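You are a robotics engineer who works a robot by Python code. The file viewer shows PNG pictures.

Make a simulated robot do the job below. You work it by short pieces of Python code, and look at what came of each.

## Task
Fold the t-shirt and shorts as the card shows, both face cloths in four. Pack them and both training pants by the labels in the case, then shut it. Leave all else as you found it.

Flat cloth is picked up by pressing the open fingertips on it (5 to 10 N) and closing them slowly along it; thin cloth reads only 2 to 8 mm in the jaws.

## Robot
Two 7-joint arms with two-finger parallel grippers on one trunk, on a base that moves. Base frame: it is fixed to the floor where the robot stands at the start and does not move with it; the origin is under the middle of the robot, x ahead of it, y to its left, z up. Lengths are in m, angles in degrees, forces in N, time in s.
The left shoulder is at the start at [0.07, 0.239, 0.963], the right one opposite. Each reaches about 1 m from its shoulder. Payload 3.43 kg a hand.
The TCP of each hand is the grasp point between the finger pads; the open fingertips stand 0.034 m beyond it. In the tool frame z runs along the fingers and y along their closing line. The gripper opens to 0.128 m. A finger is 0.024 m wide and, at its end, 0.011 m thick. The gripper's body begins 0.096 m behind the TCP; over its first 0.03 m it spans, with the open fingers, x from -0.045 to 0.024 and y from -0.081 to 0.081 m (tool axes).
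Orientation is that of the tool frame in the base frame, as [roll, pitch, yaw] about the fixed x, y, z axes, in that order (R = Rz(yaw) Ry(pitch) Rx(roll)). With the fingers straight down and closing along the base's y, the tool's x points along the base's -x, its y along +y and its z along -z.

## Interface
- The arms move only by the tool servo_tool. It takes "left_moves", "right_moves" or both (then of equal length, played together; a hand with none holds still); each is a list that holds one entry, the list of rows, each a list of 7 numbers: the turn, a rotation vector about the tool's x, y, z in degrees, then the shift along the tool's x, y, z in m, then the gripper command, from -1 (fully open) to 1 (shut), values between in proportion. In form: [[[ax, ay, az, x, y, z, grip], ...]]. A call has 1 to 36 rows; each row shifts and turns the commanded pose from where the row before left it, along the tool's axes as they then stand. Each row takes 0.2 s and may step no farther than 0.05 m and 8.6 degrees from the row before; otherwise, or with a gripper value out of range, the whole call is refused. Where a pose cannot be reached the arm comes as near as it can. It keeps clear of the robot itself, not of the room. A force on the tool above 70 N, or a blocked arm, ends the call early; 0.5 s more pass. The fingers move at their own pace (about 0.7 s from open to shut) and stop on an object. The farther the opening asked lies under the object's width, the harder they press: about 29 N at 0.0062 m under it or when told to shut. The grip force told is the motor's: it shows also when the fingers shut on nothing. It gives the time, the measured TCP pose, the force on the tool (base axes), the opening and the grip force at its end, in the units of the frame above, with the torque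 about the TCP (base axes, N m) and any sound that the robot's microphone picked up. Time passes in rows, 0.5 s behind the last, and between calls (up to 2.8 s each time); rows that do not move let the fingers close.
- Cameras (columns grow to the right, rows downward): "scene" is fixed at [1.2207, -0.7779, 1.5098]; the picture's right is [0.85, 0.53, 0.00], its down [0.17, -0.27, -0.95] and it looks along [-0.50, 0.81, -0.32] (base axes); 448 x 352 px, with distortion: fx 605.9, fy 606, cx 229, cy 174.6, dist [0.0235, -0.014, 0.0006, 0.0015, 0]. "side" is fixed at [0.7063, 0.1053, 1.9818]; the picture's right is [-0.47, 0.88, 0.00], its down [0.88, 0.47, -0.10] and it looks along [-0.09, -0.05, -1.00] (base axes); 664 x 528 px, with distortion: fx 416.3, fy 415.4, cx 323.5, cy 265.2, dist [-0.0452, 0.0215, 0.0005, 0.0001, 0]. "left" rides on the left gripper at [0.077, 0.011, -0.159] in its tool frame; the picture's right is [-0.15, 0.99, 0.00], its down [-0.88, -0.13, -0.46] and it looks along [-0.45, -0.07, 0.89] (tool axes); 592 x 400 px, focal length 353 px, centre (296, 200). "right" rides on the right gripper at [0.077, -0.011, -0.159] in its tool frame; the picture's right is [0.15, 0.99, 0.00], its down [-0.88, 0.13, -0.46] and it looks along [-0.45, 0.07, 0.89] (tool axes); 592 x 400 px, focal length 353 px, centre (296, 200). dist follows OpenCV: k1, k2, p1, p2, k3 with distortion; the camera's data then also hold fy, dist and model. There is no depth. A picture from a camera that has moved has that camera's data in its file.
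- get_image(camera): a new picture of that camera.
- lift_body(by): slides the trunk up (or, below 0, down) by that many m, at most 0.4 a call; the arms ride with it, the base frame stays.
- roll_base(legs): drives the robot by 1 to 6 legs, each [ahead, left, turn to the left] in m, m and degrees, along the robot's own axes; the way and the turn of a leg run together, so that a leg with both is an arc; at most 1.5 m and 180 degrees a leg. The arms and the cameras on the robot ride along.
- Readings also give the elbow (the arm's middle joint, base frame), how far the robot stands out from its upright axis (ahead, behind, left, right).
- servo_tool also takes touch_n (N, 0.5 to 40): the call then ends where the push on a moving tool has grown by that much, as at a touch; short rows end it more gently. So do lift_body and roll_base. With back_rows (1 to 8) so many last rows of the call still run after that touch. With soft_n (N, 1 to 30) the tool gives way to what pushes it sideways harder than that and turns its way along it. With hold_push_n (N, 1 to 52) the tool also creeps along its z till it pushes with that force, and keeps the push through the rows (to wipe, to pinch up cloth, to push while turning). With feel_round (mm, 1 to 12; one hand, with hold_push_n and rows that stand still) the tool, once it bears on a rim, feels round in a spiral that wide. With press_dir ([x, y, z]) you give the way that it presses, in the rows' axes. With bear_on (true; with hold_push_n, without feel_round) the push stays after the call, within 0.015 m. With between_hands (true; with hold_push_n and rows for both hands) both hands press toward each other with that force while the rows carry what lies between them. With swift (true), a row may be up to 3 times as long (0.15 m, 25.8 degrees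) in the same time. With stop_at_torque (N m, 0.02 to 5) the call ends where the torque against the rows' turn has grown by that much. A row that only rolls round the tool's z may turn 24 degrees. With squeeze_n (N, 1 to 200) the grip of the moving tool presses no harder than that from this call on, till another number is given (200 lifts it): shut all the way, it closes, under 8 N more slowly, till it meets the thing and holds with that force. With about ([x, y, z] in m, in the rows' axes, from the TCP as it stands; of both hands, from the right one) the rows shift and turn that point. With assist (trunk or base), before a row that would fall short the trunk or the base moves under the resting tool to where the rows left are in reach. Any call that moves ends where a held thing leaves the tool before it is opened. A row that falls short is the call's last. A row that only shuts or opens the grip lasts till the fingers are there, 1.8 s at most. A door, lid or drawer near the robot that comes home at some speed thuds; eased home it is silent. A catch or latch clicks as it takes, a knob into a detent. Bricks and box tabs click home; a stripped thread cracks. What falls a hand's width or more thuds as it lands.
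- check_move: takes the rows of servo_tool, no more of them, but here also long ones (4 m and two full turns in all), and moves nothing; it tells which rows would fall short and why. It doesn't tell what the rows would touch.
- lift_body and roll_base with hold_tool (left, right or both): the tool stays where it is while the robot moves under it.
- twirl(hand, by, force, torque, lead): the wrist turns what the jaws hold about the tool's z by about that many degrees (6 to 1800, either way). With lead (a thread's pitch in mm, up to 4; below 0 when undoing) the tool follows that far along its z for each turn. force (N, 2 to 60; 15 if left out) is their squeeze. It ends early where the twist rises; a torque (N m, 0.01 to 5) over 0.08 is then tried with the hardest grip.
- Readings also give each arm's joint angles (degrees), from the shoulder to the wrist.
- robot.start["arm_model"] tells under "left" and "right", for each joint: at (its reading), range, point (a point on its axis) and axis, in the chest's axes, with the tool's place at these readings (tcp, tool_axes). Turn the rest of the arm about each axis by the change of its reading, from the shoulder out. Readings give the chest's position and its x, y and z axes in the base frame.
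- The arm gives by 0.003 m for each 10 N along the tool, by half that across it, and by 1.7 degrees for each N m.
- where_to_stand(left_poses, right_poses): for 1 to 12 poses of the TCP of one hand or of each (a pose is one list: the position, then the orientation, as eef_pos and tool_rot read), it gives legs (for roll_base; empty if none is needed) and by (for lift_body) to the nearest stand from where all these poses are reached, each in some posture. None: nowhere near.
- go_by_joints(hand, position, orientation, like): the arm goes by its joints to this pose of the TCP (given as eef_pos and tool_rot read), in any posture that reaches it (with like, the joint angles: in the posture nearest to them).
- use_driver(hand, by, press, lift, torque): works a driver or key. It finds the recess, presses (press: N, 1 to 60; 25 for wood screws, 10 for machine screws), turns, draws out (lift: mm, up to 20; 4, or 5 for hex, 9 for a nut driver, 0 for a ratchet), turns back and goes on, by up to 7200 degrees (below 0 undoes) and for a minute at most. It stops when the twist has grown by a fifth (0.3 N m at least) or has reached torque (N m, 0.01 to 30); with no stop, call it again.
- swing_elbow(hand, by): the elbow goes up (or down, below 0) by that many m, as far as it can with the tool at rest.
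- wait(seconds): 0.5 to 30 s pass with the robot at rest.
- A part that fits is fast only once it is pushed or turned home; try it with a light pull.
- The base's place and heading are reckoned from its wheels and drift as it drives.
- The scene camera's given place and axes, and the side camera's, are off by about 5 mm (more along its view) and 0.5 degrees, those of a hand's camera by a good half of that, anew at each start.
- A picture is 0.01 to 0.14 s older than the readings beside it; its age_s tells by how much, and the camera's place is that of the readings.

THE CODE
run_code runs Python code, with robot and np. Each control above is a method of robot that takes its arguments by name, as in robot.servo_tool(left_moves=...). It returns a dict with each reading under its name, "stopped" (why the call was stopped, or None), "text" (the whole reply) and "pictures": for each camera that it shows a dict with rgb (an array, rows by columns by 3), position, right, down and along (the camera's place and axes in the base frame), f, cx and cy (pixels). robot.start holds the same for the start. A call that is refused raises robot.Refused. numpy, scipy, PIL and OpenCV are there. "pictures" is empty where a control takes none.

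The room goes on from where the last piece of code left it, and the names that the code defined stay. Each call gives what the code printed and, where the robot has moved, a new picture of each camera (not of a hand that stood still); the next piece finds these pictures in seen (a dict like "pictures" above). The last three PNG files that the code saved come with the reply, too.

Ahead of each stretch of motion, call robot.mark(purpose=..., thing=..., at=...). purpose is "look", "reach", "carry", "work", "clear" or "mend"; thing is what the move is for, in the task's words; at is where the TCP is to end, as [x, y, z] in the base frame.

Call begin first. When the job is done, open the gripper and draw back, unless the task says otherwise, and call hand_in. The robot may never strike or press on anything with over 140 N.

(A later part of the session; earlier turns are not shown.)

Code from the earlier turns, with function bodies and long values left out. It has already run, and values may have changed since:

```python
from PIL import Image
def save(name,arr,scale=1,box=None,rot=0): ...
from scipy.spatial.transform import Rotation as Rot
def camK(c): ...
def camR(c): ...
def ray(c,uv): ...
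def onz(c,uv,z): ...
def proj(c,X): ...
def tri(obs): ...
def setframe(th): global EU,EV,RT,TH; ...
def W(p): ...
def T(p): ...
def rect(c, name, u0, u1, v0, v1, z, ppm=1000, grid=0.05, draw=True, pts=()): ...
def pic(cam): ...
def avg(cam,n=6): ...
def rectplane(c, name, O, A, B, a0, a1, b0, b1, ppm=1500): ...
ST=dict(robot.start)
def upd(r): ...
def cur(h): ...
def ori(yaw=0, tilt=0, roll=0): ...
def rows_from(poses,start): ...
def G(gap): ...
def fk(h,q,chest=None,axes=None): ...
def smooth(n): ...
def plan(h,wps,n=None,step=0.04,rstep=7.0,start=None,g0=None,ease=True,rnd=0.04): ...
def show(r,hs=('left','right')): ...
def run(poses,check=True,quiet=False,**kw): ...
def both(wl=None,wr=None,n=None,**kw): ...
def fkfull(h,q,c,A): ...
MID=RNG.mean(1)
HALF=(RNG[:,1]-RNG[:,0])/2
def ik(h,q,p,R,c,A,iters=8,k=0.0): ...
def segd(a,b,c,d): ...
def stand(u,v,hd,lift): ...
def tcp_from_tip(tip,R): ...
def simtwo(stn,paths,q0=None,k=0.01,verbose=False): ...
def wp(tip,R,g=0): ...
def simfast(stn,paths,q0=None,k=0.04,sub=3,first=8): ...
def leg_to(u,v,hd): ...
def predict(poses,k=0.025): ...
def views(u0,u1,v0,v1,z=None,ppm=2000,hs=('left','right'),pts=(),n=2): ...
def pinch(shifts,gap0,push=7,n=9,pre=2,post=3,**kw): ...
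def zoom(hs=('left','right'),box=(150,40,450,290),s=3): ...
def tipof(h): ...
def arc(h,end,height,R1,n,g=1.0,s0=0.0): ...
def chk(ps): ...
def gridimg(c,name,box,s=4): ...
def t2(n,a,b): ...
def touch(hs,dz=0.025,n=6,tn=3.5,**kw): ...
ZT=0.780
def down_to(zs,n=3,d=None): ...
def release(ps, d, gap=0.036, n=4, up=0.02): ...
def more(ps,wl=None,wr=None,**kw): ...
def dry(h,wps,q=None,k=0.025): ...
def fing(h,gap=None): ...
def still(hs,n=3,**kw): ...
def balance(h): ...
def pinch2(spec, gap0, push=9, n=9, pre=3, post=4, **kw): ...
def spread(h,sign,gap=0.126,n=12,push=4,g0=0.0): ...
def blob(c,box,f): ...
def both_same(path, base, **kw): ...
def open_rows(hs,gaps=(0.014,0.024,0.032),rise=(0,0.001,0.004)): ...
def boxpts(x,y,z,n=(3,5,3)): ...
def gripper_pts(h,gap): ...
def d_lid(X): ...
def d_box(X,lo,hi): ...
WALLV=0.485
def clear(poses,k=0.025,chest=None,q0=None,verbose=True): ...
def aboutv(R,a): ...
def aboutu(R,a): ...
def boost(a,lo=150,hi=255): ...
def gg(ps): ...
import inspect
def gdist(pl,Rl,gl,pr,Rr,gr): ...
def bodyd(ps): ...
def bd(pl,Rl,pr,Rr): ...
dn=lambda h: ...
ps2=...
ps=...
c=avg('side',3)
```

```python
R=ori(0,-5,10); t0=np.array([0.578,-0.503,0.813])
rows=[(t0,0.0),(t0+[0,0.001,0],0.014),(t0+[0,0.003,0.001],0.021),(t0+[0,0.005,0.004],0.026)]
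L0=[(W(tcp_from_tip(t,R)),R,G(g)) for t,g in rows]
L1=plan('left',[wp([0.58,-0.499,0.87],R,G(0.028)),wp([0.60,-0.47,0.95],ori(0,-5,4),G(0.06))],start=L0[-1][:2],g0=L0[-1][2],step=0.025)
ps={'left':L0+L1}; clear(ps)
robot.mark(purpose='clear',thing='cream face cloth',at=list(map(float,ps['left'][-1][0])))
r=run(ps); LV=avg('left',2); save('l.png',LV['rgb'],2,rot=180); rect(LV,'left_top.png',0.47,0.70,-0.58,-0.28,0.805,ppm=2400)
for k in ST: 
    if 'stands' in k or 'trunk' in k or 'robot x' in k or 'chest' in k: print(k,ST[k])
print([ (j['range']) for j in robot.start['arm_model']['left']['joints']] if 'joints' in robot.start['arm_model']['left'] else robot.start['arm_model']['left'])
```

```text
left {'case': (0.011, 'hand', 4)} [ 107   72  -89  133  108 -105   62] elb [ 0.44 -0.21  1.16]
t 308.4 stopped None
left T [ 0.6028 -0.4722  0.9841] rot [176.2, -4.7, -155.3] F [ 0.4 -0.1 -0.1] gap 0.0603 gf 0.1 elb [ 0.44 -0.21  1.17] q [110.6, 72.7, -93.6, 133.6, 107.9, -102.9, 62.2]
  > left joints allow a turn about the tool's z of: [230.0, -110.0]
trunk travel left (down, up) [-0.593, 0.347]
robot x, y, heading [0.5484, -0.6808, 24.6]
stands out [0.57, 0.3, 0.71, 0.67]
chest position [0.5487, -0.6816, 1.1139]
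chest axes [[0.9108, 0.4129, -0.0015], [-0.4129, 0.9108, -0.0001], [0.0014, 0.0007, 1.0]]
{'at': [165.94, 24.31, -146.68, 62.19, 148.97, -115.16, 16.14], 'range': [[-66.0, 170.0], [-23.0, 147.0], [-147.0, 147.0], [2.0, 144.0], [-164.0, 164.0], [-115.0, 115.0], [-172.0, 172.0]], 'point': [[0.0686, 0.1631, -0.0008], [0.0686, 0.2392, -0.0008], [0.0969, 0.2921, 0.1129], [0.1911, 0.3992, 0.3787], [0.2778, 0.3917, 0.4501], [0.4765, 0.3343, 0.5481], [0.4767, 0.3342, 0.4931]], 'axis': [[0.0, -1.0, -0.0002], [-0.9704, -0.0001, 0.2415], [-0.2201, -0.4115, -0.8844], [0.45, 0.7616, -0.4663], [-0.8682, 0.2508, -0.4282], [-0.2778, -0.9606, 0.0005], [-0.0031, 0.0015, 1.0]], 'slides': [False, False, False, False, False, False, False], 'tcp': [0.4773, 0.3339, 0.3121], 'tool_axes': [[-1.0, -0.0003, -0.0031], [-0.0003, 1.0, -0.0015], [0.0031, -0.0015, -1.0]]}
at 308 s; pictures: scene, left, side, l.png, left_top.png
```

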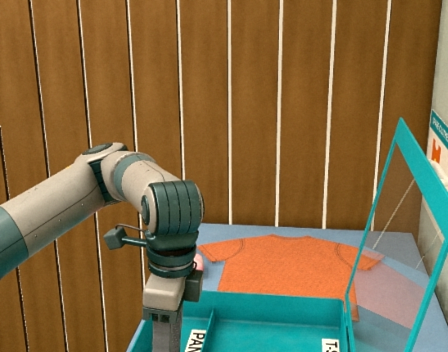

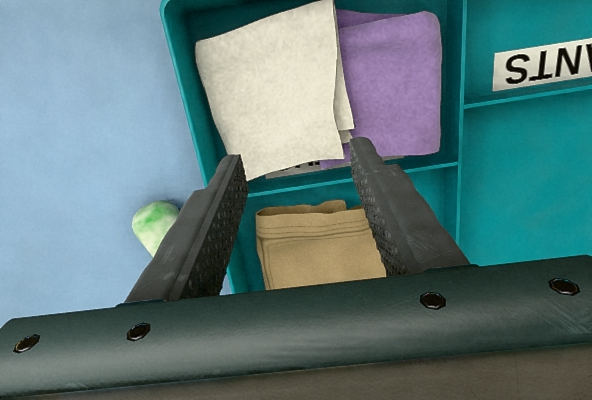

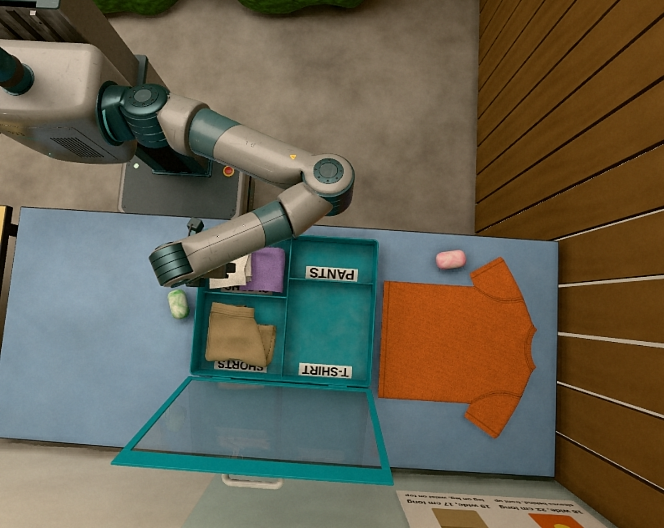

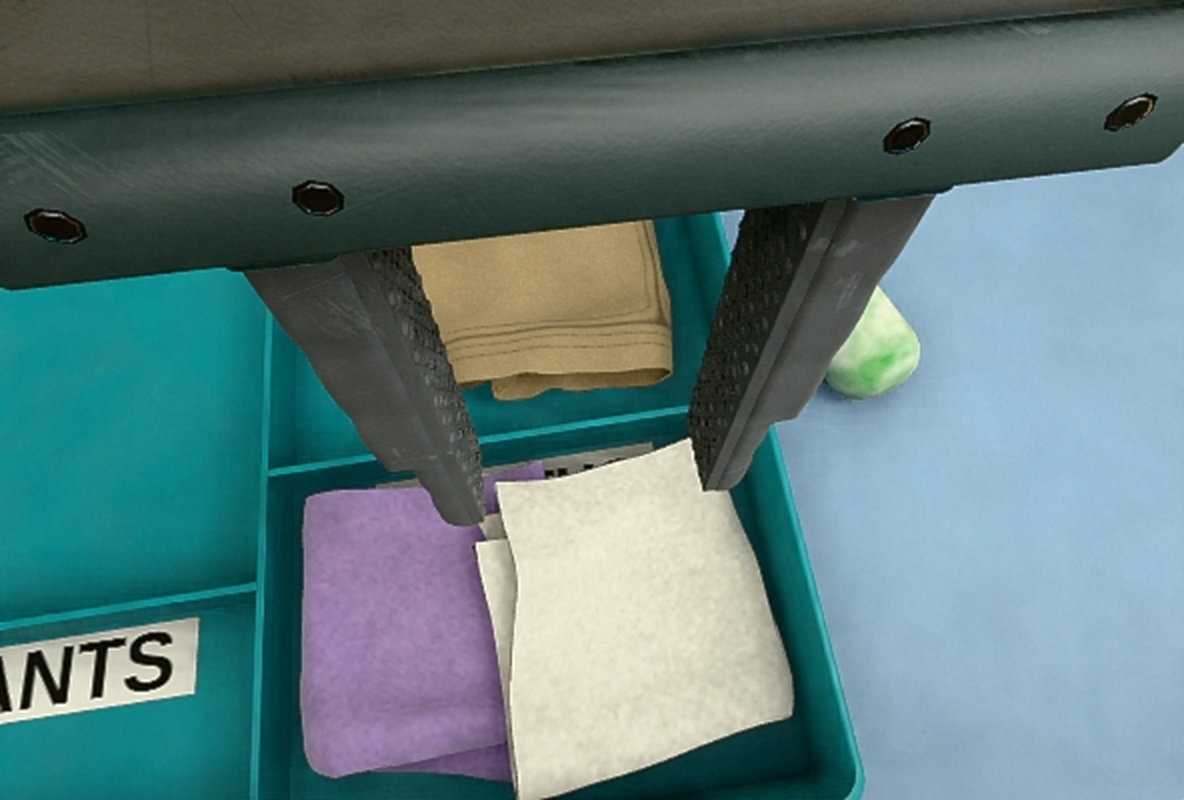

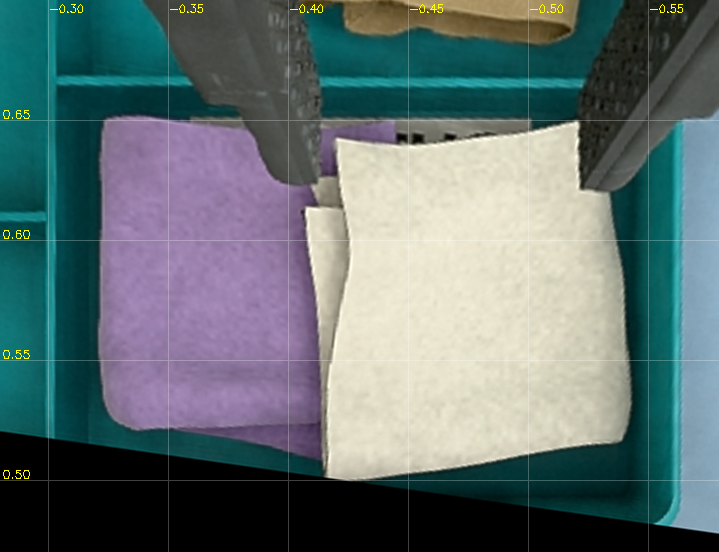

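```python
c=avg('side',6); rect(c,'side_top.png',0.45,1.08,-0.10,0.48,ZT+0.002,ppm=1500)
def simstand(stn,paths,q0=None,k=0.03,verbose=True,step=0.05,rstep=12):
    ch=stand(*stn); q={h:np.array(ST[h+'_joint angles']) if q0 is None else q0[h] for h in paths}
    ps={}
    for h in paths:
        tp,tR,_,_=fkfull(h,q[h],*ch); ps[h]=plan(h,paths[h],start=(tp,Rot.from_matrix(tR)),g0=0,step=step,rstep=rstep,ease=False,rnd=0.001)
    res,qs=clear(ps,k=k,chest=ch,q0=q,verbose=verbose)
    return res,qs
g3=G(0.03)
PA={'left':[wp([0.527,0.165,0.90],ori(-90),0),wp([0.527,0.165,0.787],ori(-90),0),wp([0.54,0.1,0.90],ori(-70),0),wp([0.552,-0.12,0.90],ori(0),0),wp([0.552,-0.12,0.79],ori(0),0),wp([0.552,-0.12,0.9],ori(0),0)],
    'right':[wp([0.706,-0.611,0.90],ori(19),0),wp([0.706,-0.611,0.787],ori(19),0),wp([0.706,-0.611,0.90],ori(19),0),wp([0.552,-0.235,0.90],ori(0),0),wp([0.552,-0.235,0.79],ori(0),0),wp([0.552,-0.235,0.9],ori(0),0)]}
A_={'left':[wp([0.552,0.288,0.86],ori(-61),g3),wp([0.552,0.288,0.782],ori(-61),g3),wp([0.677,0.295,0.89],ori(-90),1),wp([0.789,0.295,0.79],aboutv(ori(-119),-15),1),wp([0.80,0.295,0.86],ori(-119),g3)],
    'right':[wp([0.625,-0.008,0.88],ori(-90),g3),wp([0.625,-0.008,0.782],ori(-90),g3),wp([0.677,-0.008,0.82],ori(-90),1),wp([0.714,-0.008,0.79],aboutv(ori(-90),-20),1),wp([0.72,0.0,0.86],ori(-90),g3)]}
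B_={'left':[wp([0.982,0.288,0.84],ori(-119),g3),wp([0.982,0.288,0.782],ori(-119),g3),wp([0.857,0.295,0.89],ori(-90),1),wp([0.745,0.295,0.79],aboutv(ori(-61),15),1)],
    'right':[wp([0.908,-0.005,0.83],ori(-90,17),g3),wp([0.908,-0.005,0.782],ori(-90,17),g3),wp([0.857,-0.005,0.82],ori(-90,10),1),wp([0.82,-0.005,0.79],aboutv(ori(-90,5),20),1)]}
print('tool z for ori(-90,17):',np.round(T(ori(-90,17).as_matrix()[:,2]),2))
for stn in[(0.27,-0.24,5,0.25),(0.27,-0.2,10,0.2),(0.28,-0.2,0,0.2)]:
    print('==',stn)
    _,q=simstand(stn,PA); _,q=simstand(stn,A_,q); _,q=simstand(stn,B_,q)
```

```text
tool z for ori(-90,17): [ 0.   -0.29 -0.96]
== (0.27, -0.24, 5, 0.25)
left {'wallL': (-0.014, 'elbow', 7), 'case': (0.01, 'hand', 21), 'err': (np.float64(0.1485), 14)} [ 80  24 -91 144  81 -95 122] elb [0.7  0.19 1.14]
right {'lid': (0.095, 'elbow', 20), 'case': (0.012, 'hand', 6), 'err': (np.float64(0.07), 13)} [ 84  10 -95 144 -98  91 -41] elb [ 0.79 -0.48  1.17]
left {'wallL': (-0.014, 'elbow', 6), 'case': (0.039, 'hand', 1), 'err': (np.float64(0.085), 2)} [ 76  66 -84  95  84 -84 -95] elb [0.48 0.4  1.17]
right {'lid': (0.068, 'hand', 12), 'case': (0.035, 'hand', 12)} [  88  -10 -101   88  -92   80   13] elb [ 0.76 -0.33  1.19]
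left {'wallL': (-0.005, 'elbow', 11), 'wallB': (0.06, 'hand', 4)} [ 57  79 -79 112  68 -60 -28] elb [0.38 0.43 1.16]
right {'lid': (-0.045, 'wrist', 5), 'wallB': (0.068, 'fore', 3), 'case': (-0.05, 'wrist', 6), 'err': (np.float64(0.8957), 7)} [  47  -23  -94    2  -81   77 -172] elb [ 0.62 -0.25  0.95]
== (0.27, -0.2, 10, 0.2)
left {'wallL': (-0.05, 'elbow', 8), 'case': (0.01, 'hand', 21), 'err': (np.float64(0.1178), 14)} [ 94  13 -92 144  91 -86 122] elb [0.7  0.18 1.19]
right {'lid': (0.067, 'elbow', 19), 'case': (0.014, 'hand', 7), 'err': (np.float64(0.1411), 15)} [ 91  20 -89 144 -88  90 -36] elb [ 0.81 -0.46  1.17]
left {'wallL': (-0.057, 'elbow', 7), 'case': (0.046, 'hand', 1), 'err': (np.float64(0.0981), 3)} [ 86  57 -89  96  87 -88 -90] elb [0.49 0.43 1.14]
right {'lid': (0.07, 'hand', 11), 'case': (0.035, 'hand', 11)} [  95    1 -100  100  -87   79   19] elb [ 0.8  -0.32  1.19]
left {'wallL': (-0.044, 'elbow', 11), 'wallB': (0.06, 'hand', 4)} [ 69  71 -83 116  69 -70 -23] elb [0.39 0.46 1.11]
right {'lid': (0.029, 'fore', 4), 'case': (0.038, 'hand', 4)} [  94   -5 -114   93 -105   78   23] elb [ 0.79 -0.29  1.18]
== (0.28, -0.2, 0, 0.2)
left {'wallL': (-0.049, 'elbow', 7), 'case': (0.01, 'hand', 20), 'err': (np.float64(0.214), 13)} [ 93  19 -91 144  91 -88 134] elb [0.76 0.15 1.18]
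right {'lid': (0.099, 'elbow', 18), 'case': (0.012, 'hand', 5), 'err': (np.float64(0.0819), 13)} [ 93  11 -91 144 -89  87 -43] elb [ 0.77 -0.49  1.19]
left {'wallL': (-0.049, 'elbow', 12), 'case': (0.045, 'hand', 2), 'err': (np.float64(0.1544), 3)} [ 79  74 -81 106  87 -89 -88] elb [0.5  0.44 1.14]
right {'lid': (0.073, 'hand', 11), 'case': (0.035, 'hand', 11)} [  95  -11 -101   93  -85   78   13] elb [ 0.76 -0.33  1.2 ]
left {'wallL': (-0.046, 'elbow', 11), 'wallB': (0.06, 'hand', 4)} [ 62  87 -81 123  68 -64 -20] elb [0.4  0.47 1.14]
right {'lid': (-0.04, 'fore', 4), 'case': (0.038, 'hand', 4), 'err': (np.float64(0.1325), 4)} [  91  -15 -110   86 -106   79   17] elb [ 0.75 -0.3   1.16]
at 308 s; pictures: side_top.png
```

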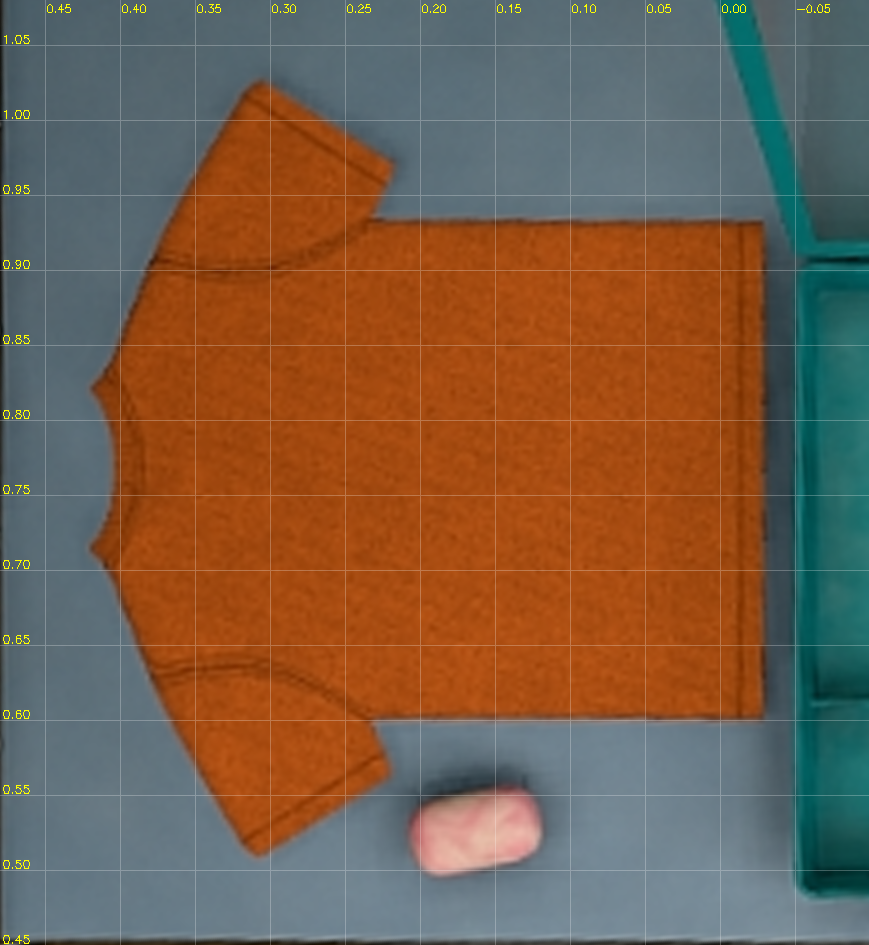

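```python
import time
t=time.time(); _,q=simstand((0.2,-0.3,15,0.2),A_,verbose=False); print(time.time()-t)
```

```text
0.13350391387939453
at 308 s; pictures: none, as the robot has not moved
```

```python
def score(res):
    m=9;e=0;w=None
    for h,d in res.items():
        for o,x in d.items():
            if o=='err': e=max(e,x[0])
            elif x[1]!='hand' and x[0]<m: m=x[0]; w=(h[0],o,x[1])
    return round(m,3),round(float(e),3),w
qL=np.array([76,66,-84,110,84,-84,-45.]); qR=np.array([88,10,-100,100,-92,80,5.])
out=[];t=time.time()
for hd in(5,15,25,35):
  for lift in(0.05,0.2,0.35):
    for uL in(0.22,0.27,0.31):
      for vL in(-0.12,-0.07,-0.02):
        a=np.radians(hd); u0=uL-0.07*np.cos(a)+0.239*np.sin(a); v0=vL-0.07*np.sin(a)-0.239*np.cos(a)
        if u0>0.30: continue
        stn=(round(u0,3),round(v0,3),hd,lift)
        r1,q=simstand(stn,{h:v[1:] for h,v in A_.items()},{'left':qL,'right':qR},verbose=False,step=0.1,rstep=25); r2,q=simstand(stn,B_,q,verbose=False,step=0.1,rstep=25)
        out.append((stn,score(r1),score(r2)))
print(time.time()-t)
out.sort(key=lambda o:-(min(o[1][0],o[2][0])-3*max(o[1][1],o[2][1])))
for o in out[:12]: print(o)
print('B only'); out.sort(key=lambda o:-(o[2][0]-3*o[2][1]))
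for o in out[:8]: print(o)
```

```text
5.076166152954102
((np.float64(0.264), np.float64(-0.269), 15, 0.2), (0.012, 0.0, ('l', 'wallL', 'elbow')), (0.026, 0.018, ('l', 'wallL', 'elbow')))
((np.float64(0.264), np.float64(-0.269), 15, 0.05), (0.011, 0.0, ('l', 'wallL', 'elbow')), (0.02, 0.02, ('l', 'wallL', 'elbow')))
((np.float64(0.264), np.float64(-0.269), 15, 0.35), (0.019, 0.0, ('l', 'wallL', 'elbow')), (0.022, 0.055, ('r', 'lid', 'fore')))
((np.float64(0.258), np.float64(-0.316), 25, 0.2), (0.055, 0.0, ('r', 'lid', 'elbow')), (0.254, 0.083, ('l', 'lid', 'fore')))
((np.float64(0.258), np.float64(-0.316), 25, 0.35), (0.069, 0.0, ('l', 'wallL', 'elbow')), (0.257, 0.108, ('l', 'lid', 'fore')))
((np.float64(0.258), np.float64(-0.266), 25, 0.35), (0.019, 0.0, ('l', 'wallL', 'elbow')), (0.066, 0.093, ('l', 'wallL', 'elbow')))
((np.float64(0.3), np.float64(-0.306), 35, 0.2), (-0.025, 0.0, ('r', 'lid', 'elbow')), (-0.001, 0.084, ('r', 'lid', 'fore')))
((np.float64(0.214), np.float64(-0.269), 15, 0.35), (0.022, 0.0, ('l', 'wallL', 'elbow')), (0.013, 0.097, ('r', 'lid', 'wrist')))
((np.float64(0.3), np.float64(-0.256), 35, 0.35), (-0.0, 0.0, ('r', 'lid', 'elbow')), (0.003, 0.095, ('r', 'lid', 'fore')))
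((np.float64(0.258), np.float64(-0.366), 25, 0.2), (0.268, 0.0, ('l', 'case', 'upper')), (0.021, 0.106, ('r', 'lid', 'fore')))
((np.float64(0.3), np.float64(-0.306), 35, 0.35), (0.015, 0.0, ('r', 'lid', 'elbow')), (0.015, 0.108, ('r', 'lid', 'fore')))
((np.float64(0.264), np.float64(-0.319), 15, 0.05), (0.052, 0.0, ('r', 'lid', 'elbow')), (-0.015, 0.1, ('r', 'lid', 'fore')))
B only
((np.float64(0.258), np.float64(-0.316), 25, 0.2), (0.055, 0.0, ('r', 'lid', 'elbow')), (0.254, 0.083, ('l', 'lid', 'fore')))
((np.float64(0.264), np.float64(-0.269), 15, 0.2), (0.012, 0.0, ('l', 'wallL', 'elbow')), (0.026, 0.018, ('l', 'wallL', 'elbow')))
((np.float64(0.264), np.float64(-0.269), 15, 0.05), (0.011, 0.0, ('l', 'wallL', 'elbow')), (0.02, 0.02, ('l', 'wallL', 'elbow')))
((np.float64(0.258), np.float64(-0.316), 25, 0.35), (0.069, 0.0, ('l', 'wallL', 'elbow')), (0.257, 0.108, ('l', 'lid', 'fore')))
((np.float64(0.264), np.float64(-0.269), 15, 0.35), (0.019, 0.0, ('l', 'wallL', 'elbow')), (0.022, 0.055, ('r', 'lid', 'fore')))
((np.float64(0.258), np.float64(-0.266), 25, 0.35), (0.019, 0.0, ('l', 'wallL', 'elbow')), (0.066, 0.093, ('l', 'wallL', 'elbow')))
((np.float64(0.3), np.float64(-0.306), 35, 0.2), (-0.025, 0.0, ('r', 'lid', 'elbow')), (-0.001, 0.084, ('r', 'lid', 'fore')))
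((np.float64(0.214), np.float64(-0.269), 15, 0.35), (0.022, 0.0, ('l', 'wallL', 'elbow')), (0.013, 0.097, ('r', 'lid', 'wrist')))
at 308 s; pictures: none, as the robot has not moved
```

```python
def clear2(poses,chest,q0,k=0.03):
    c,A=chest; m={};qs={};err=0;lim=0
    for h,v in poses.items():
        q=np.array(q0[h],float)
        for i,(p,R,g) in enumerate(v):
            q,e,er,pts=ik(h,q,p,R,c,A,k=k); s=np.linspace(0,1,6)[:,None]
            for nm,(X,rad) in {'fore':((pts[3]+s*(pts[5]-pts[3]))@RT,0.052),'elbow':(pts[3][None]@RT,0.065),'upper':((pts[1]+s*(pts[3]-pts[1]))@RT,0.055)}.items():
                for o,d in {'lid':d_lid(X).min(),'wallL':(WALLV-X[:,1]).min()}.items():
                    m[(h[0],o,nm)]=min(m.get((h[0],o,nm),9),d-rad)
            if i>1: err=max(err,e+er/200); lim=max(lim,np.abs((q-MID)/HALF).max())
        qs[h]=q
    w=min(m,key=m.get); return (round(float(m[w]),3),round(float(err),3),round(float(lim),2),w),qs
def ev(stn,paths,q0,step=0.08,rstep=20):
    ch=stand(*stn); ps={};q={}
    for h in paths:
        w=paths[h][0]; qq=q0[h]
        tp,tR,_,_=fkfull(h,qq,*ch)
        for p,R,g in plan(h,[w],start=(tp,Rot.from_matrix(tR)),g0=0,n=6,ease=False): qq=ik(h,qq,p,R,*ch,k=0.05)[0]
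        q[h]=qq; ps[h]=[(W(w[0]),w[1],w[2])]*2+plan(h,paths[h][1:],start=(W(w[0]),w[1]),g0=0,step=step,rstep=rstep,ease=False,rnd=0.001)
    return clear2(ps,ch,q)
def AB(s):
    A={'left':[wp([0.552,0.288,0.782],ori(-61),g3),wp([0.565-s,0.295,0.80],ori(-61),1),wp([0.677-s,0.295,0.89],ori(-90),1),wp([0.789-s,0.295,0.79],aboutv(ori(-119),-15),1)],
       'right':[wp([0.625,-0.008,0.782],ori(-90),g3),wp([0.64-s,-0.008,0.79],ori(-90),1),wp([0.677-s,-0.008,0.82],ori(-90),1),wp([0.714-s,-0.008,0.79],aboutv(ori(-90),-20),1)]}
    B={'left':[wp([0.982-s,0.288,0.782],ori(-119),g3),wp([0.857-s,0.295,0.89],ori(-90),1),wp([0.745-s,0.295,0.79],aboutv(ori(-61),15),1)],
       'right':[wp([0.908-s,-0.008,0.782],ori(-90),g3),wp([0.857-s,-0.008,0.82],ori(-90),1),wp([0.82-s,-0.008,0.79],aboutv(ori(-90),20),1)]}
    return A,B
out=[];t=time.time(); A1,B1=AB(0.12)
for hd in(5,15,25,35):
  for lift in(0.1,0.25):
    for uL in(0.10,0.14,0.18,0.22):
      for vL in(-0.15,-0.10,-0.05,0.0):
        a=np.radians(hd); u0=uL-0.07*np.cos(a)+0.239*np.sin(a); v0=vL-0.07*np.sin(a)-0.239*np.cos(a)
        if u0>0.27: continue
        stn=(round(float(u0),3),round(float(v0),3),hd,lift)
        r1,q=ev(stn,A1,{'left':qL,'right':qR}); r2,q=ev(stn,B1,q); out.append((stn,r1,r2))
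print(time.time()-t)
out.sort(key=lambda o:-(min(o[1][0],o[2][0])-5*max(o[1][1],o[2][1])))
for o in out[:14]: print(o)
```

```text
16.751192092895508
((0.218, -0.346, 25, 0.25), (0.094, 0.0, 0.82, ('l', 'wallL', 'elbow')), (0.092, 0.0, 0.79, ('r', 'lid', 'fore')))
((0.258, -0.396, 25, 0.25), (0.116, 0.0, 0.91, ('r', 'lid', 'elbow')), (0.092, 0.0, 0.89, ('r', 'lid', 'fore')))
((0.214, -0.349, 15, 0.1), (0.091, 0.0, 0.95, ('l', 'wallL', 'elbow')), (0.091, 0.0, 0.91, ('l', 'wallL', 'elbow')))
((0.218, -0.346, 25, 0.1), (0.091, 0.0, 0.92, ('l', 'wallL', 'elbow')), (0.091, 0.0, 0.88, ('r', 'lid', 'fore')))
((0.258, -0.396, 25, 0.1), (0.089, 0.0, 0.93, ('r', 'lid', 'elbow')), (0.088, 0.0, 0.89, ('r', 'lid', 'fore')))
((0.258, -0.346, 25, 0.25), (0.088, 0.0, 0.84, ('r', 'lid', 'elbow')), (0.083, 0.0, 0.82, ('r', 'lid', 'elbow')))
((0.214, -0.399, 15, 0.1), (0.134, 0.0, 1.0, ('l', 'wallL', 'fore')), (0.082, 0.0, 0.99, ('r', 'lid', 'fore')))
((0.258, -0.346, 25, 0.1), (0.064, 0.0, 0.93, ('r', 'lid', 'elbow')), (0.065, 0.0, 0.88, ('r', 'lid', 'elbow')))
((0.22, -0.286, 35, 0.25), (0.049, 0.0, 0.82, ('l', 'wallL', 'elbow')), (0.056, 0.0, 0.78, ('r', 'lid', 'elbow')))
((0.178, -0.296, 25, 0.25), (0.046, 0.0, 0.82, ('l', 'wallL', 'elbow')), (0.067, 0.0, 0.78, ('l', 'wallL', 'elbow')))
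((0.218, -0.296, 25, 0.25), (0.045, 0.0, 0.82, ('l', 'wallL', 'elbow')), (0.06, 0.0, 0.79, ('l', 'wallL', 'elbow')))
((0.134, -0.299, 15, 0.25), (0.044, 0.0, 0.82, ('l', 'wallL', 'elbow')), (0.064, 0.0, 0.82, ('l', 'wallL', 'elbow')))
((0.258, -0.296, 25, 0.25), (0.044, 0.0, 0.83, ('l', 'wallL', 'elbow')), (0.054, 0.0, 0.79, ('l', 'wallL', 'elbow')))
((0.174, -0.299, 15, 0.25), (0.043, 0.0, 0.84, ('l', 'wallL', 'elbow')), (0.055, 0.0, 0.83, ('l', 'wallL', 'elbow')))
at 308 s; pictures: none, as the robot has not moved
```

```python
stn=(0.20,-0.345,22,0.15)
q0={h:np.array(ST[h+'_joint angles']) for h in('left','right')}
PA={'left':[wp([0.527,0.165,0.88],ori(-80),0),wp([0.527,0.165,0.787],ori(-80),0),wp([0.54,0.1,0.89],ori(-60),0),wp([0.552,-0.12,0.89],ori(0),0),wp([0.552,-0.12,0.79],ori(0),0),wp([0.552,-0.12,0.89],ori(0),0)],
    'right':[wp([0.706,-0.611,0.88],ori(19),0),wp([0.706,-0.611,0.787],ori(19),0),wp([0.706,-0.611,0.89],ori(19),0),wp([0.552,-0.235,0.89],ori(0),0),wp([0.552,-0.235,0.79],ori(0),0),wp([0.552,-0.235,0.89],ori(0),0)]}
for s_ in(stn,(0.20,-0.345,22,0.25)):
    r1,q=ev(s_,PA,q0); print(r1,q); r1,q=ev(s_,A1,q); print(r1,q); r1,q=ev(s_,B1,q); print(r1,q)
# ride-along clearance
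for f in np.linspace(0.4,1,4):
    s_=(0.217-0.017*f+0.024*4*f*(1-f),-0.846+0.501*f,22*f,0.15); ch=stand(*s_); ps={}
    for h in q0:
        tp,tR,_,_=fkfull(h,q0[h],*ch); ps[h]=[(tp,Rot.from_matrix(tR),0.0)]
    clear(ps,k=0,chest=ch,q0=q0)
c=avg('side',8); rect(c,'a.png',0.47,0.60,0.09,0.24,0.806,ppm=4000,grid=0.025); rect(c,'b.png',0.64,0.78,-0.68,-0.53,0.806,ppm=4000,grid=0.025)
print(leg_to(0.20,-0.345,22))
```

```text
(0.09, 0.011, 1.0, ('r', 'lid', 'elbow')) {'left': array([ 98.0992,  27.9912, -90.4362, 131.7591,  97.6601, -87.7266,  81.5809]), 'right': array([ 95.852 ,  18.9629, -86.9693, 134.1015, -82.5107,  89.6552, -42.742 ])}
(0.088, 0.0, 0.87, ('l', 'wallL', 'elbow')) {'left': array([  85.0031,   39.8441,  -90.8689,   62.0908,   88.6396,  -99.6858, -118.6634]), 'right': array([ 85.2355,  -1.477 , -94.4475,  79.4902, -74.1108,  80.6919,  10.8178])}
(-0.034, 1.704, 1.0, ('l', 'lid', 'fore')) {'left': array([ 168.852 ,  -23.    ,  -71.8577,    2.    ,   89.643 , -101.6376, -172.    ]), 'right': array([  96.9228,   -6.6286, -109.3351,   88.9676, -100.584 ,   79.4605,   29.9056])}
(0.093, 0.009, 1.0, ('l', 'wallL', 'elbow')) {'left': array([ 81.2781,  28.0095, -90.2223, 131.61  ,  81.4518, -91.8485,  81.4682]), 'right': array([ 80.2323,  19.094 , -90.3954, 133.958 , -99.0643,  93.7824, -43.4094])}
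(0.09, 0.0, 0.82, ('l', 'wallL', 'elbow')) {'left': array([  76.5745,   37.0439,  -90.6375,   56.2393,   85.307 ,  -91.8731, -121.2248]), 'right': array([ 72.9404,  -2.3329, -92.2355,  74.3798, -86.0474,  81.0814,   7.2726])}
(-0.034, 1.722, 1.0, ('l', 'lid', 'fore')) {'left': array([ 170.    ,  -23.    ,  -74.6783,    2.    ,   85.5925, -112.1931, -172.    ]), 'right': array([  84.3786,   -7.0178, -110.3415,   84.1329, -112.1437,   79.1938,   29.7458])}
left {} [ 111   73  -94  134  108 -103   62] elb [0.35 0.02 1.17]
right {} [  97   59  -80  117  -84  101 -112] elb [ 0.63 -1.18  1.15]
left {} [ 111   73  -94  134  108 -103   62] elb [0.3  0.13 1.17]
right {} [  97   59  -80  117  -84  101 -112] elb [ 0.67 -1.05  1.15]
left {} [ 111   73  -94  134  108 -103   62] elb [0.23 0.23 1.17]
right {'lid': (0.075, 'hand', 0)} [  97   59  -80  117  -84  101 -112] elb [ 0.7  -0.91  1.15]
left {'wallL': (0.091, 'elbow', 0)} [ 111   73  -94  134  108 -103   62] elb [0.16 0.33 1.17]
right {'lid': (0.069, 'hand', 0)} [  97   59  -80  117  -84  101 -112] elb [ 0.71 -0.78  1.15]
[0.08029858312457101, 0.49884584184952857, 21.9]
at 308 s; pictures: a.png, b.png
```

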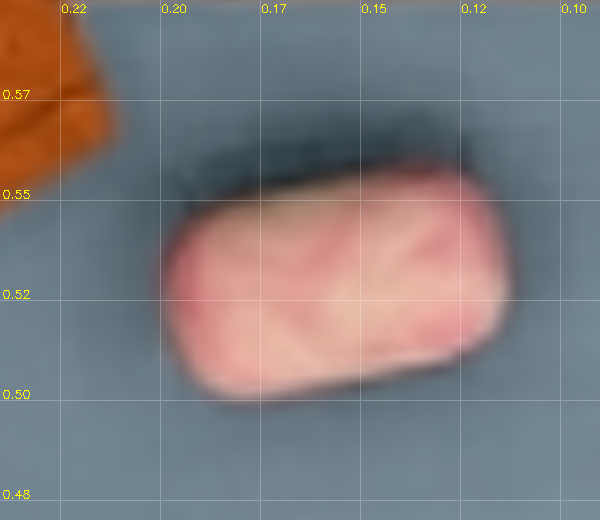

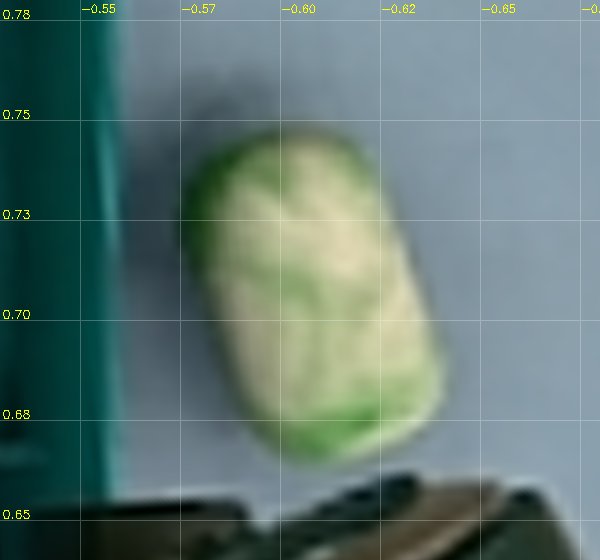

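```python
src=inspect.getsource(clear2).replace("if i>1: err","if i>=0: err"); exec(src)
def AB(s):
    A={'left':[wp([0.552,0.288,0.782],ori(-61),g3),wp([0.565-s,0.295,0.80],ori(-61),1),wp([0.677-s,0.295,0.89],ori(-90),1),wp([0.789-s,0.295,0.79],aboutv(ori(-115),-10),1)],
       'right':[wp([0.625,-0.008,0.782],ori(-90),g3),wp([0.64-s,-0.008,0.79],ori(-90),1),wp([0.677-s,-0.008,0.82],ori(-90),1),wp([0.714-s,-0.008,0.79],aboutv(ori(-90),-20),1)]}
    B={'left':[wp([0.982-s,0.288,0.782],ori(-119,-15),g3),wp([0.857-s,0.295,0.89],ori(-90),1),wp([0.745-s,0.295,0.79],aboutv(ori(-61),15),1)],
       'right':[wp([0.908-s,-0.008,0.782],ori(-90),g3),wp([0.857-s,-0.008,0.82],ori(-90),1),wp([0.82-s,-0.008,0.79],aboutv(ori(-90),20),1)]}
    return A,B
A1,B1=AB(0.12)
PA['right'].insert(3,wp([0.665,-0.42,0.89],ori(10),0))
best=None
for s_ in((0.20,-0.345,22,0.15),(0.21,-0.325,20,0.15),(0.22,-0.33,20,0.15),(0.2,-0.325,17,0.15)):
    r1,q=ev(s_,PA,q0); r2,q=ev(s_,A1,q); r3,q=ev(s_,B1,q); print(s_,r1,r2,r3,sep='\n  ')
```

```text
(0.2, -0.345, 22, 0.15)
  (0.09, 0.0, 0.95, ('r', 'lid', 'elbow'))
  (0.088, 0.0, 0.84, ('l', 'wallL', 'elbow'))
  (0.092, 0.0, 0.83, ('r', 'lid', 'fore'))
(0.21, -0.325, 20, 0.15)
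  (0.07, 0.0, 0.97, ('l', 'wallL', 'elbow'))
  (0.067, 0.0, 0.84, ('l', 'wallL', 'elbow'))
  (0.071, 0.0, 0.83, ('l', 'wallL', 'elbow'))
(0.22, -0.33, 20, 0.15)
  (0.074, 0.0, 0.99, ('l', 'wallL', 'elbow'))
  (0.072, 0.0, 0.85, ('l', 'wallL', 'elbow'))
  (0.075, 0.0, 0.83, ('l', 'wallL', 'elbow'))
(0.2, -0.325, 17, 0.15)
  (0.07, 0.0, 0.92, ('l', 'wallL', 'elbow'))
  (0.067, 0.0, 0.86, ('l', 'wallL', 'elbow'))
  (0.07, 0.0, 0.85, ('l', 'wallL', 'elbow'))
at 308 s; pictures: none, as the robot has not moved
```

```python
robot.mark(purpose='reach',thing='training pants',at=list(map(float,W([0.53,0.157,0.82]))))
r=upd(robot.roll_base(legs=[leg_to(0.20,-0.34,21)])); show(r); print(T(np.r_[ST['robot x, y, heading'][:2],0]),ST['robot x, y, heading'][2]-24.5)
c=avg('side',4); rect(c,'side_top.png',0.30,1.15,-0.95,0.5,0.80,ppm=900)
```

```text
t 311.6 stopped None
left T [0.4299 0.1349 0.984 ] rot [176.2, -4.7, -134.1] F [ 0.3  0.3 -0.4] gap 0.0603 gf 0.0 elb [0.18 0.32 1.17] q [110.6, 72.7, -93.6, 133.6, 107.9, -102.9, 62.3]
right T [ 0.8197 -0.4728  0.9926] rot [-179.9, 5.0, -144.4] F [-0.3  0.1 -0.1] gap 0.05 gf 0.1 elb [ 0.71 -0.8   1.15] q [96.9, 59.3, -80.0, 116.9, -84.3, 100.7, -111.9]
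[ 0.2048 -0.3549  0.    ] 20.9
at 312 s; pictures: scene, right, left, side, side_top.png
```

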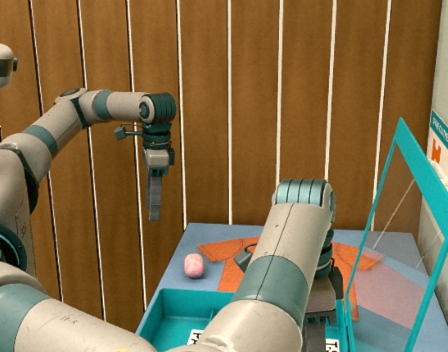

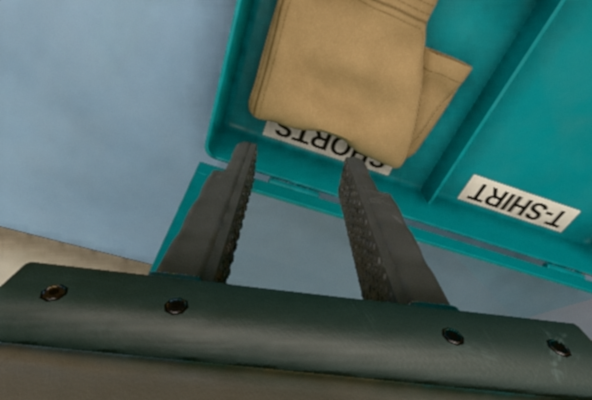

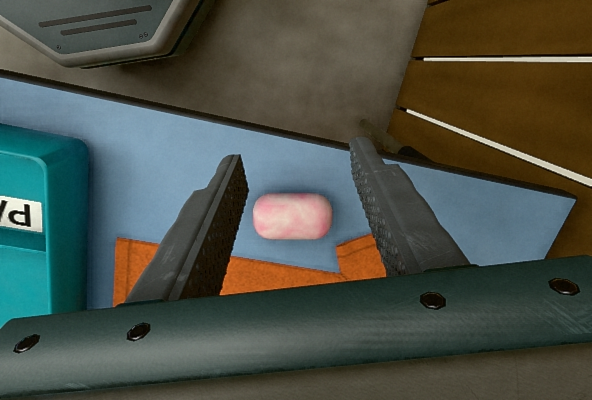

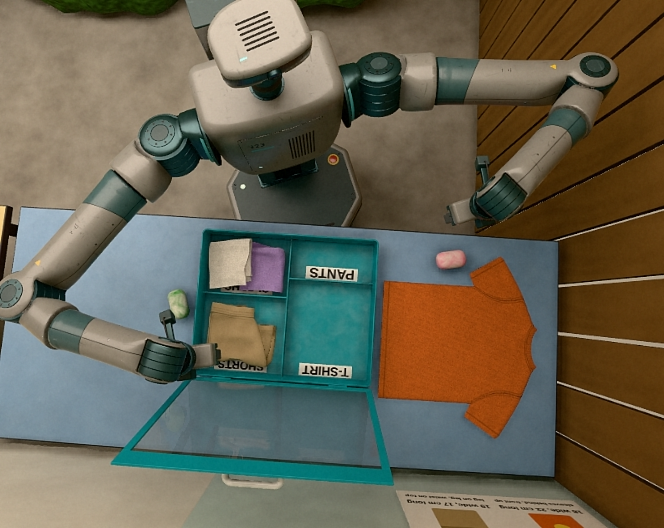

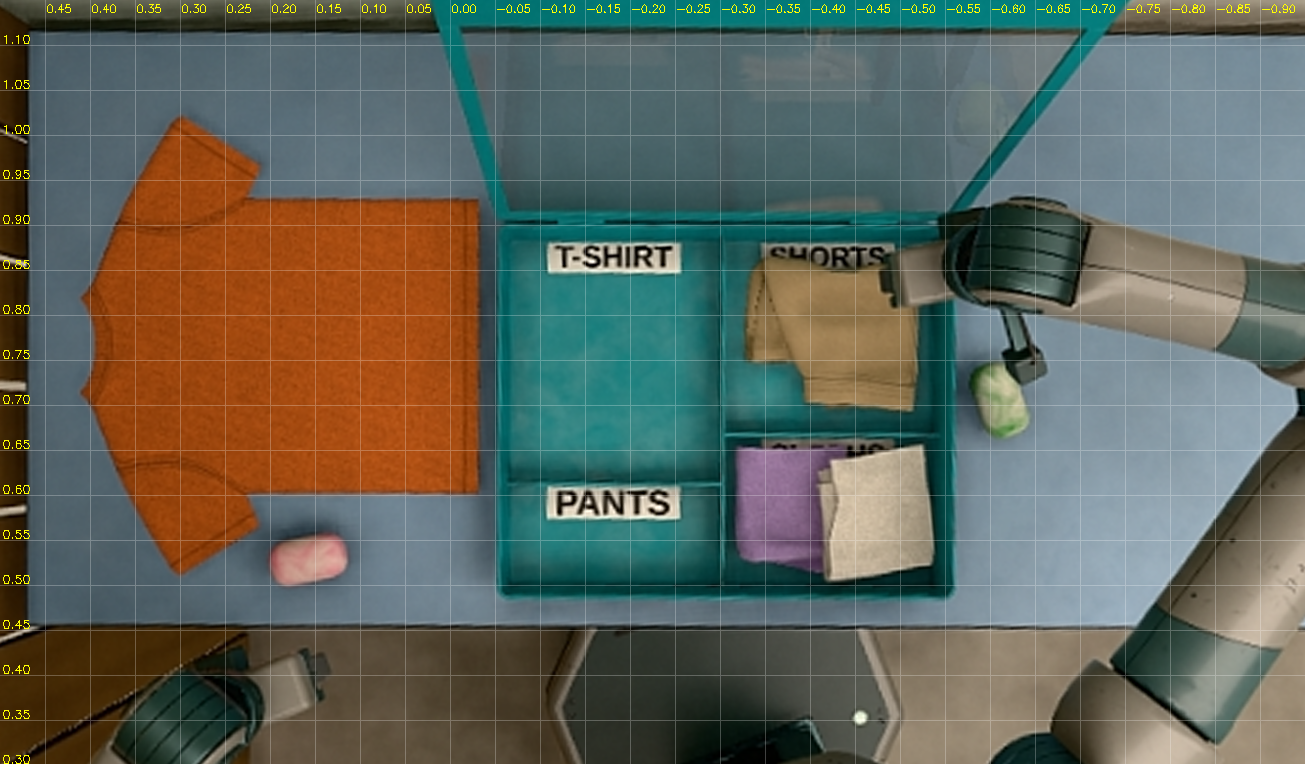

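```python
LV=avg('left',3); RV=avg('right',3); SV=avg('side',4)
a=rect(LV,'a.png',0.44,0.68,-0.14,0.36,0.781,ppm=1500); b=rect(SV,'b.png',0.44,0.68,-0.14,0.36,0.781,ppm=1500)
Image.fromarray(np.vstack([np.array(Image.open('a.png')),np.array(Image.open('b.png'))])).save('ab.png')
a=rect(RV,'a.png',0.72,0.92,-0.58,-0.08,0.785,ppm=1500); b=rect(SV,'b.png',0.72,0.92,-0.58,-0.08,0.785,ppm=1500)
Image.fromarray(np.vstack([np.array(Image.open('a.png')),np.array(Image.open('b.png'))])).save('cd.png')
import os; os.remove('a.png'); os.remove('b.png')
```

```text
at 312 s; pictures: ab.png, cd.png
```

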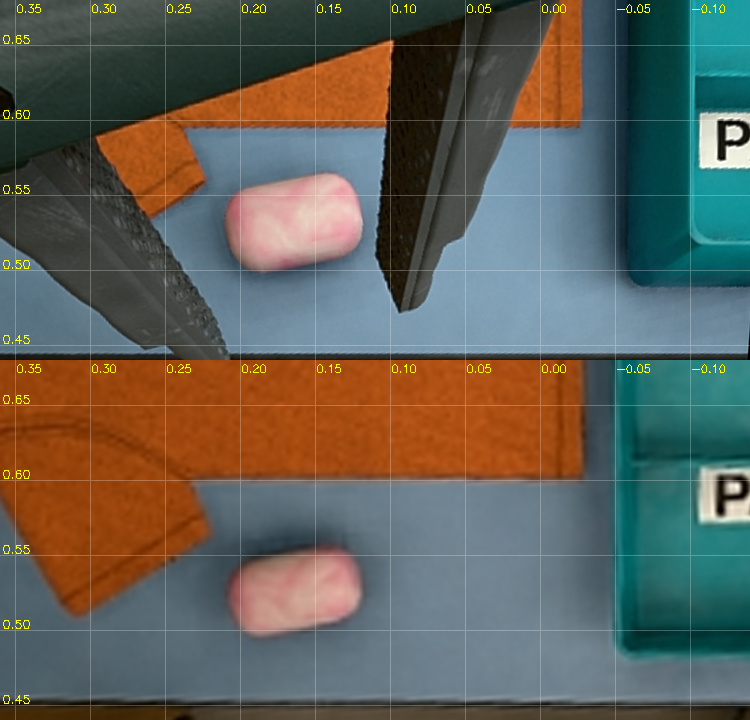

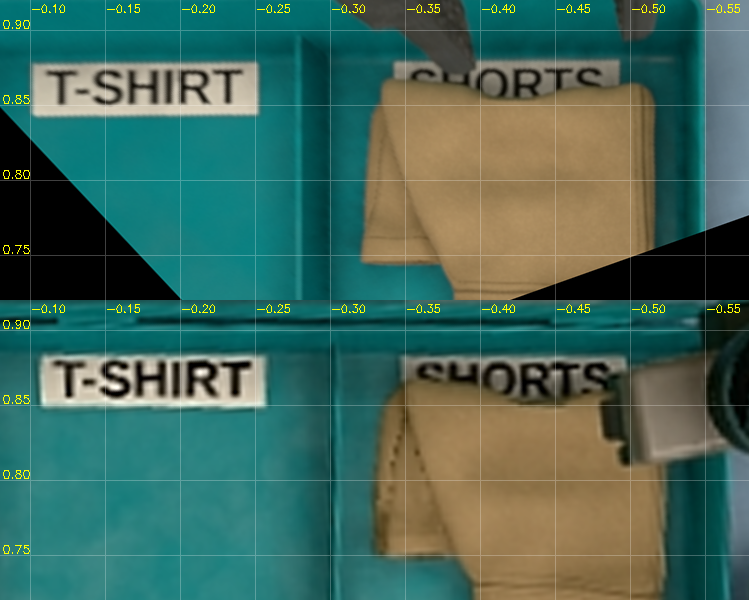

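```python
ps=both([wp([0.524,0.16,0.85],ori(-80),G(0.08))],[wp([0.71,-0.60,0.915],ori(18),G(0.07)),wp([0.70,-0.607,0.865],ori(19),G(0.07))],step=0.035,rstep=7.5)
clear(ps)
robot.mark(purpose='reach',thing='training pants',at=list(map(float,ps['left'][-1][0])))
r=run(ps)
LV=avg('left',2); RV=avg('right',2)
rect(LV,'left_top.png',0.46,0.60,0.08,0.24,0.806,ppm=3500,grid=0.025,pts=[(0.524,0.16)]); rect(RV,'right_top.png',0.63,0.77,-0.69,-0.52,0.806,ppm=3500,grid=0.025,pts=[(0.70,-0.607)])
```

```text
left {'wallL': (0.099, 'elbow', 12)} [ 91  68 -90 123  91 -91 -46] elb [0.23 0.32 1.12]
right {'lid': (0.071, 'hand', 0), 'case': (0.024, 'hand', 15)} [  87   84  -82  138  -87   93 -125] elb [ 0.58 -0.92  1.11]
t 315.9 stopped None
left T [0.5242 0.1597 0.8843] rot [179.8, -0.2, 124.5] F [ 0.1 -0.3 -0.1] gap 0.0795 gf 0.0 elb [0.23 0.32 1.13] q [97.2, 67.6, -97.2, 123.0, 91.6, -88.0, -45.9]
right T [ 0.6997 -0.6072  0.8986] rot [179.8, 0.3, -136.7] F [-0.2  0.2 -0.1] gap 0.0688 gf 0.1 elb [ 0.57 -0.92  1.11] q [86.0, 84.7, -80.9, 137.8, -86.6, 93.3, -124.4]
  > left joints allow a turn about the tool's z of: [120.0, -210.0]
  > right joints allow a turn about the tool's z of: [290.0, -40.0]
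at 316 s; pictures: scene, right, left, side, left_top.png, right_top.png
```

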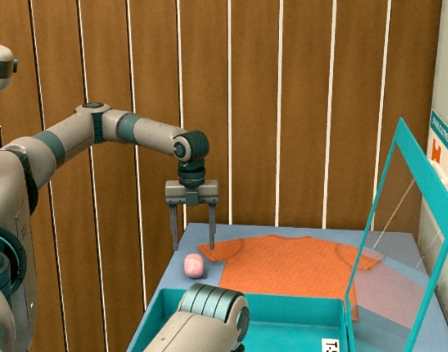

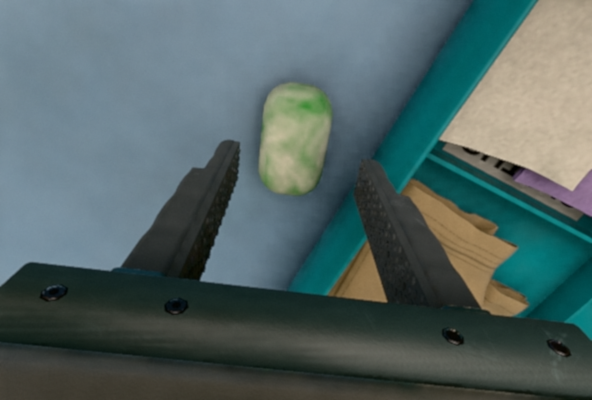

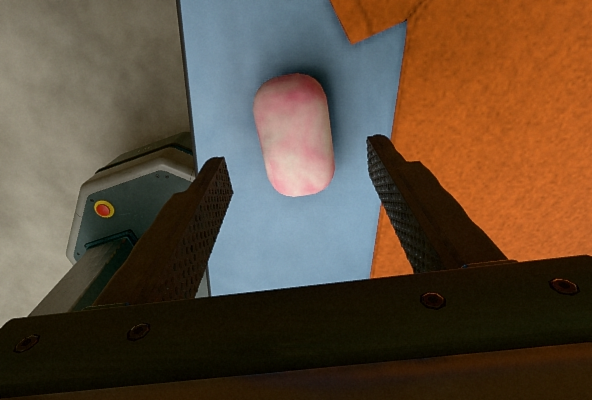

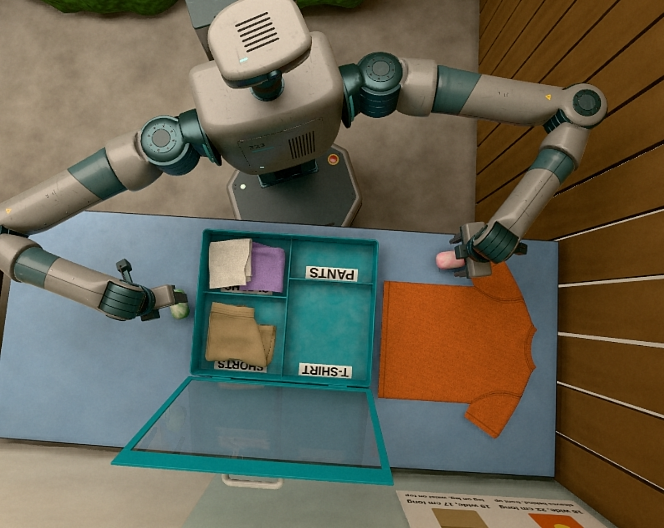

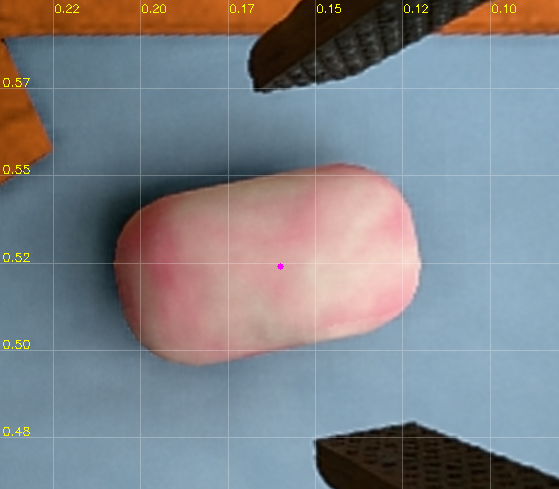

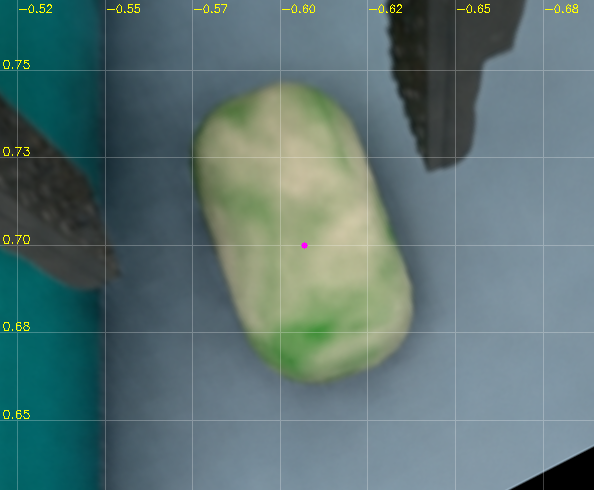

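```python
Rg=ori(19,0,6)
ps=both([wp([0.5245,0.164,0.789],ori(-80),G(0.072))],[wp([0.704,-0.610,0.84],Rg,G(0.065)),wp([0.704,-0.6065,0.793],Rg,G(0.065))],step=0.018)
clear(ps)
r=run(ps,quiet=True); show(r)
ps={h:[(cur(h)[0],cur(h)[1],1.0)] for h in('left','right')}
r=run(ps,check=False,squeeze_n=10)
```

```text
left {} [ 88  67 -97 121  85 -83 -47] elb [0.23 0.32 1.1 ]
right {'case': (0.011, 'hand', 4)} [  75   87  -84  134  -93   80 -131] elb [ 0.56 -0.93  1.1 ]
t 317.4 stopped None
left T [0.5236 0.1639 0.8229] rot [-179.9, 0.1, 124.5] F [0.2 0.1 0. ] gap 0.0733 gf 0.1 elb [0.23 0.32 1.11] q [90.4, 67.5, -99.4, 121.7, 85.5, -82.2, -46.6]
right T [ 0.705  -0.6101  0.8269] rot [174.3, -0.2, -136.4] F [-0.3  0.1 -0.3] gap 0.0651 gf 0.0 elb [ 0.56 -0.93  1.1 ] q [77.0, 86.9, -86.1, 134.1, -92.9, 79.8, -131.0]
  > left joints allow a turn about the tool's z of: [120.0, -220.0]
  > right joints allow a turn about the tool's z of: [300.0, -40.0]
t 319.7 stopped None
left T [0.5234 0.1644 0.8227] rot [-179.6, 0.2, 124.4] F [-0.1  0.4 -0.4] gap 0.0477 gf 8.2 elb [0.23 0.32 1.11] q [90.3, 67.5, -99.3, 121.4, 85.7, -82.4, -46.9]
right T [ 0.7056 -0.6096  0.827 ] rot [174.3, -0.4, -136.4] F [-0.9 -0.6  1.2] gap 0.05 gf 8.2 elb [ 0.56 -0.93  1.1 ] q [77.0, 86.7, -86.0, 133.9, -92.8, 79.9, -131.1]
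  > left joints allow a turn about the tool's z of: [120.0, -220.0]
  > right joints allow a turn about the tool's z of: [300.0, -40.0]
at 320 s; pictures: scene, right, left, side
```

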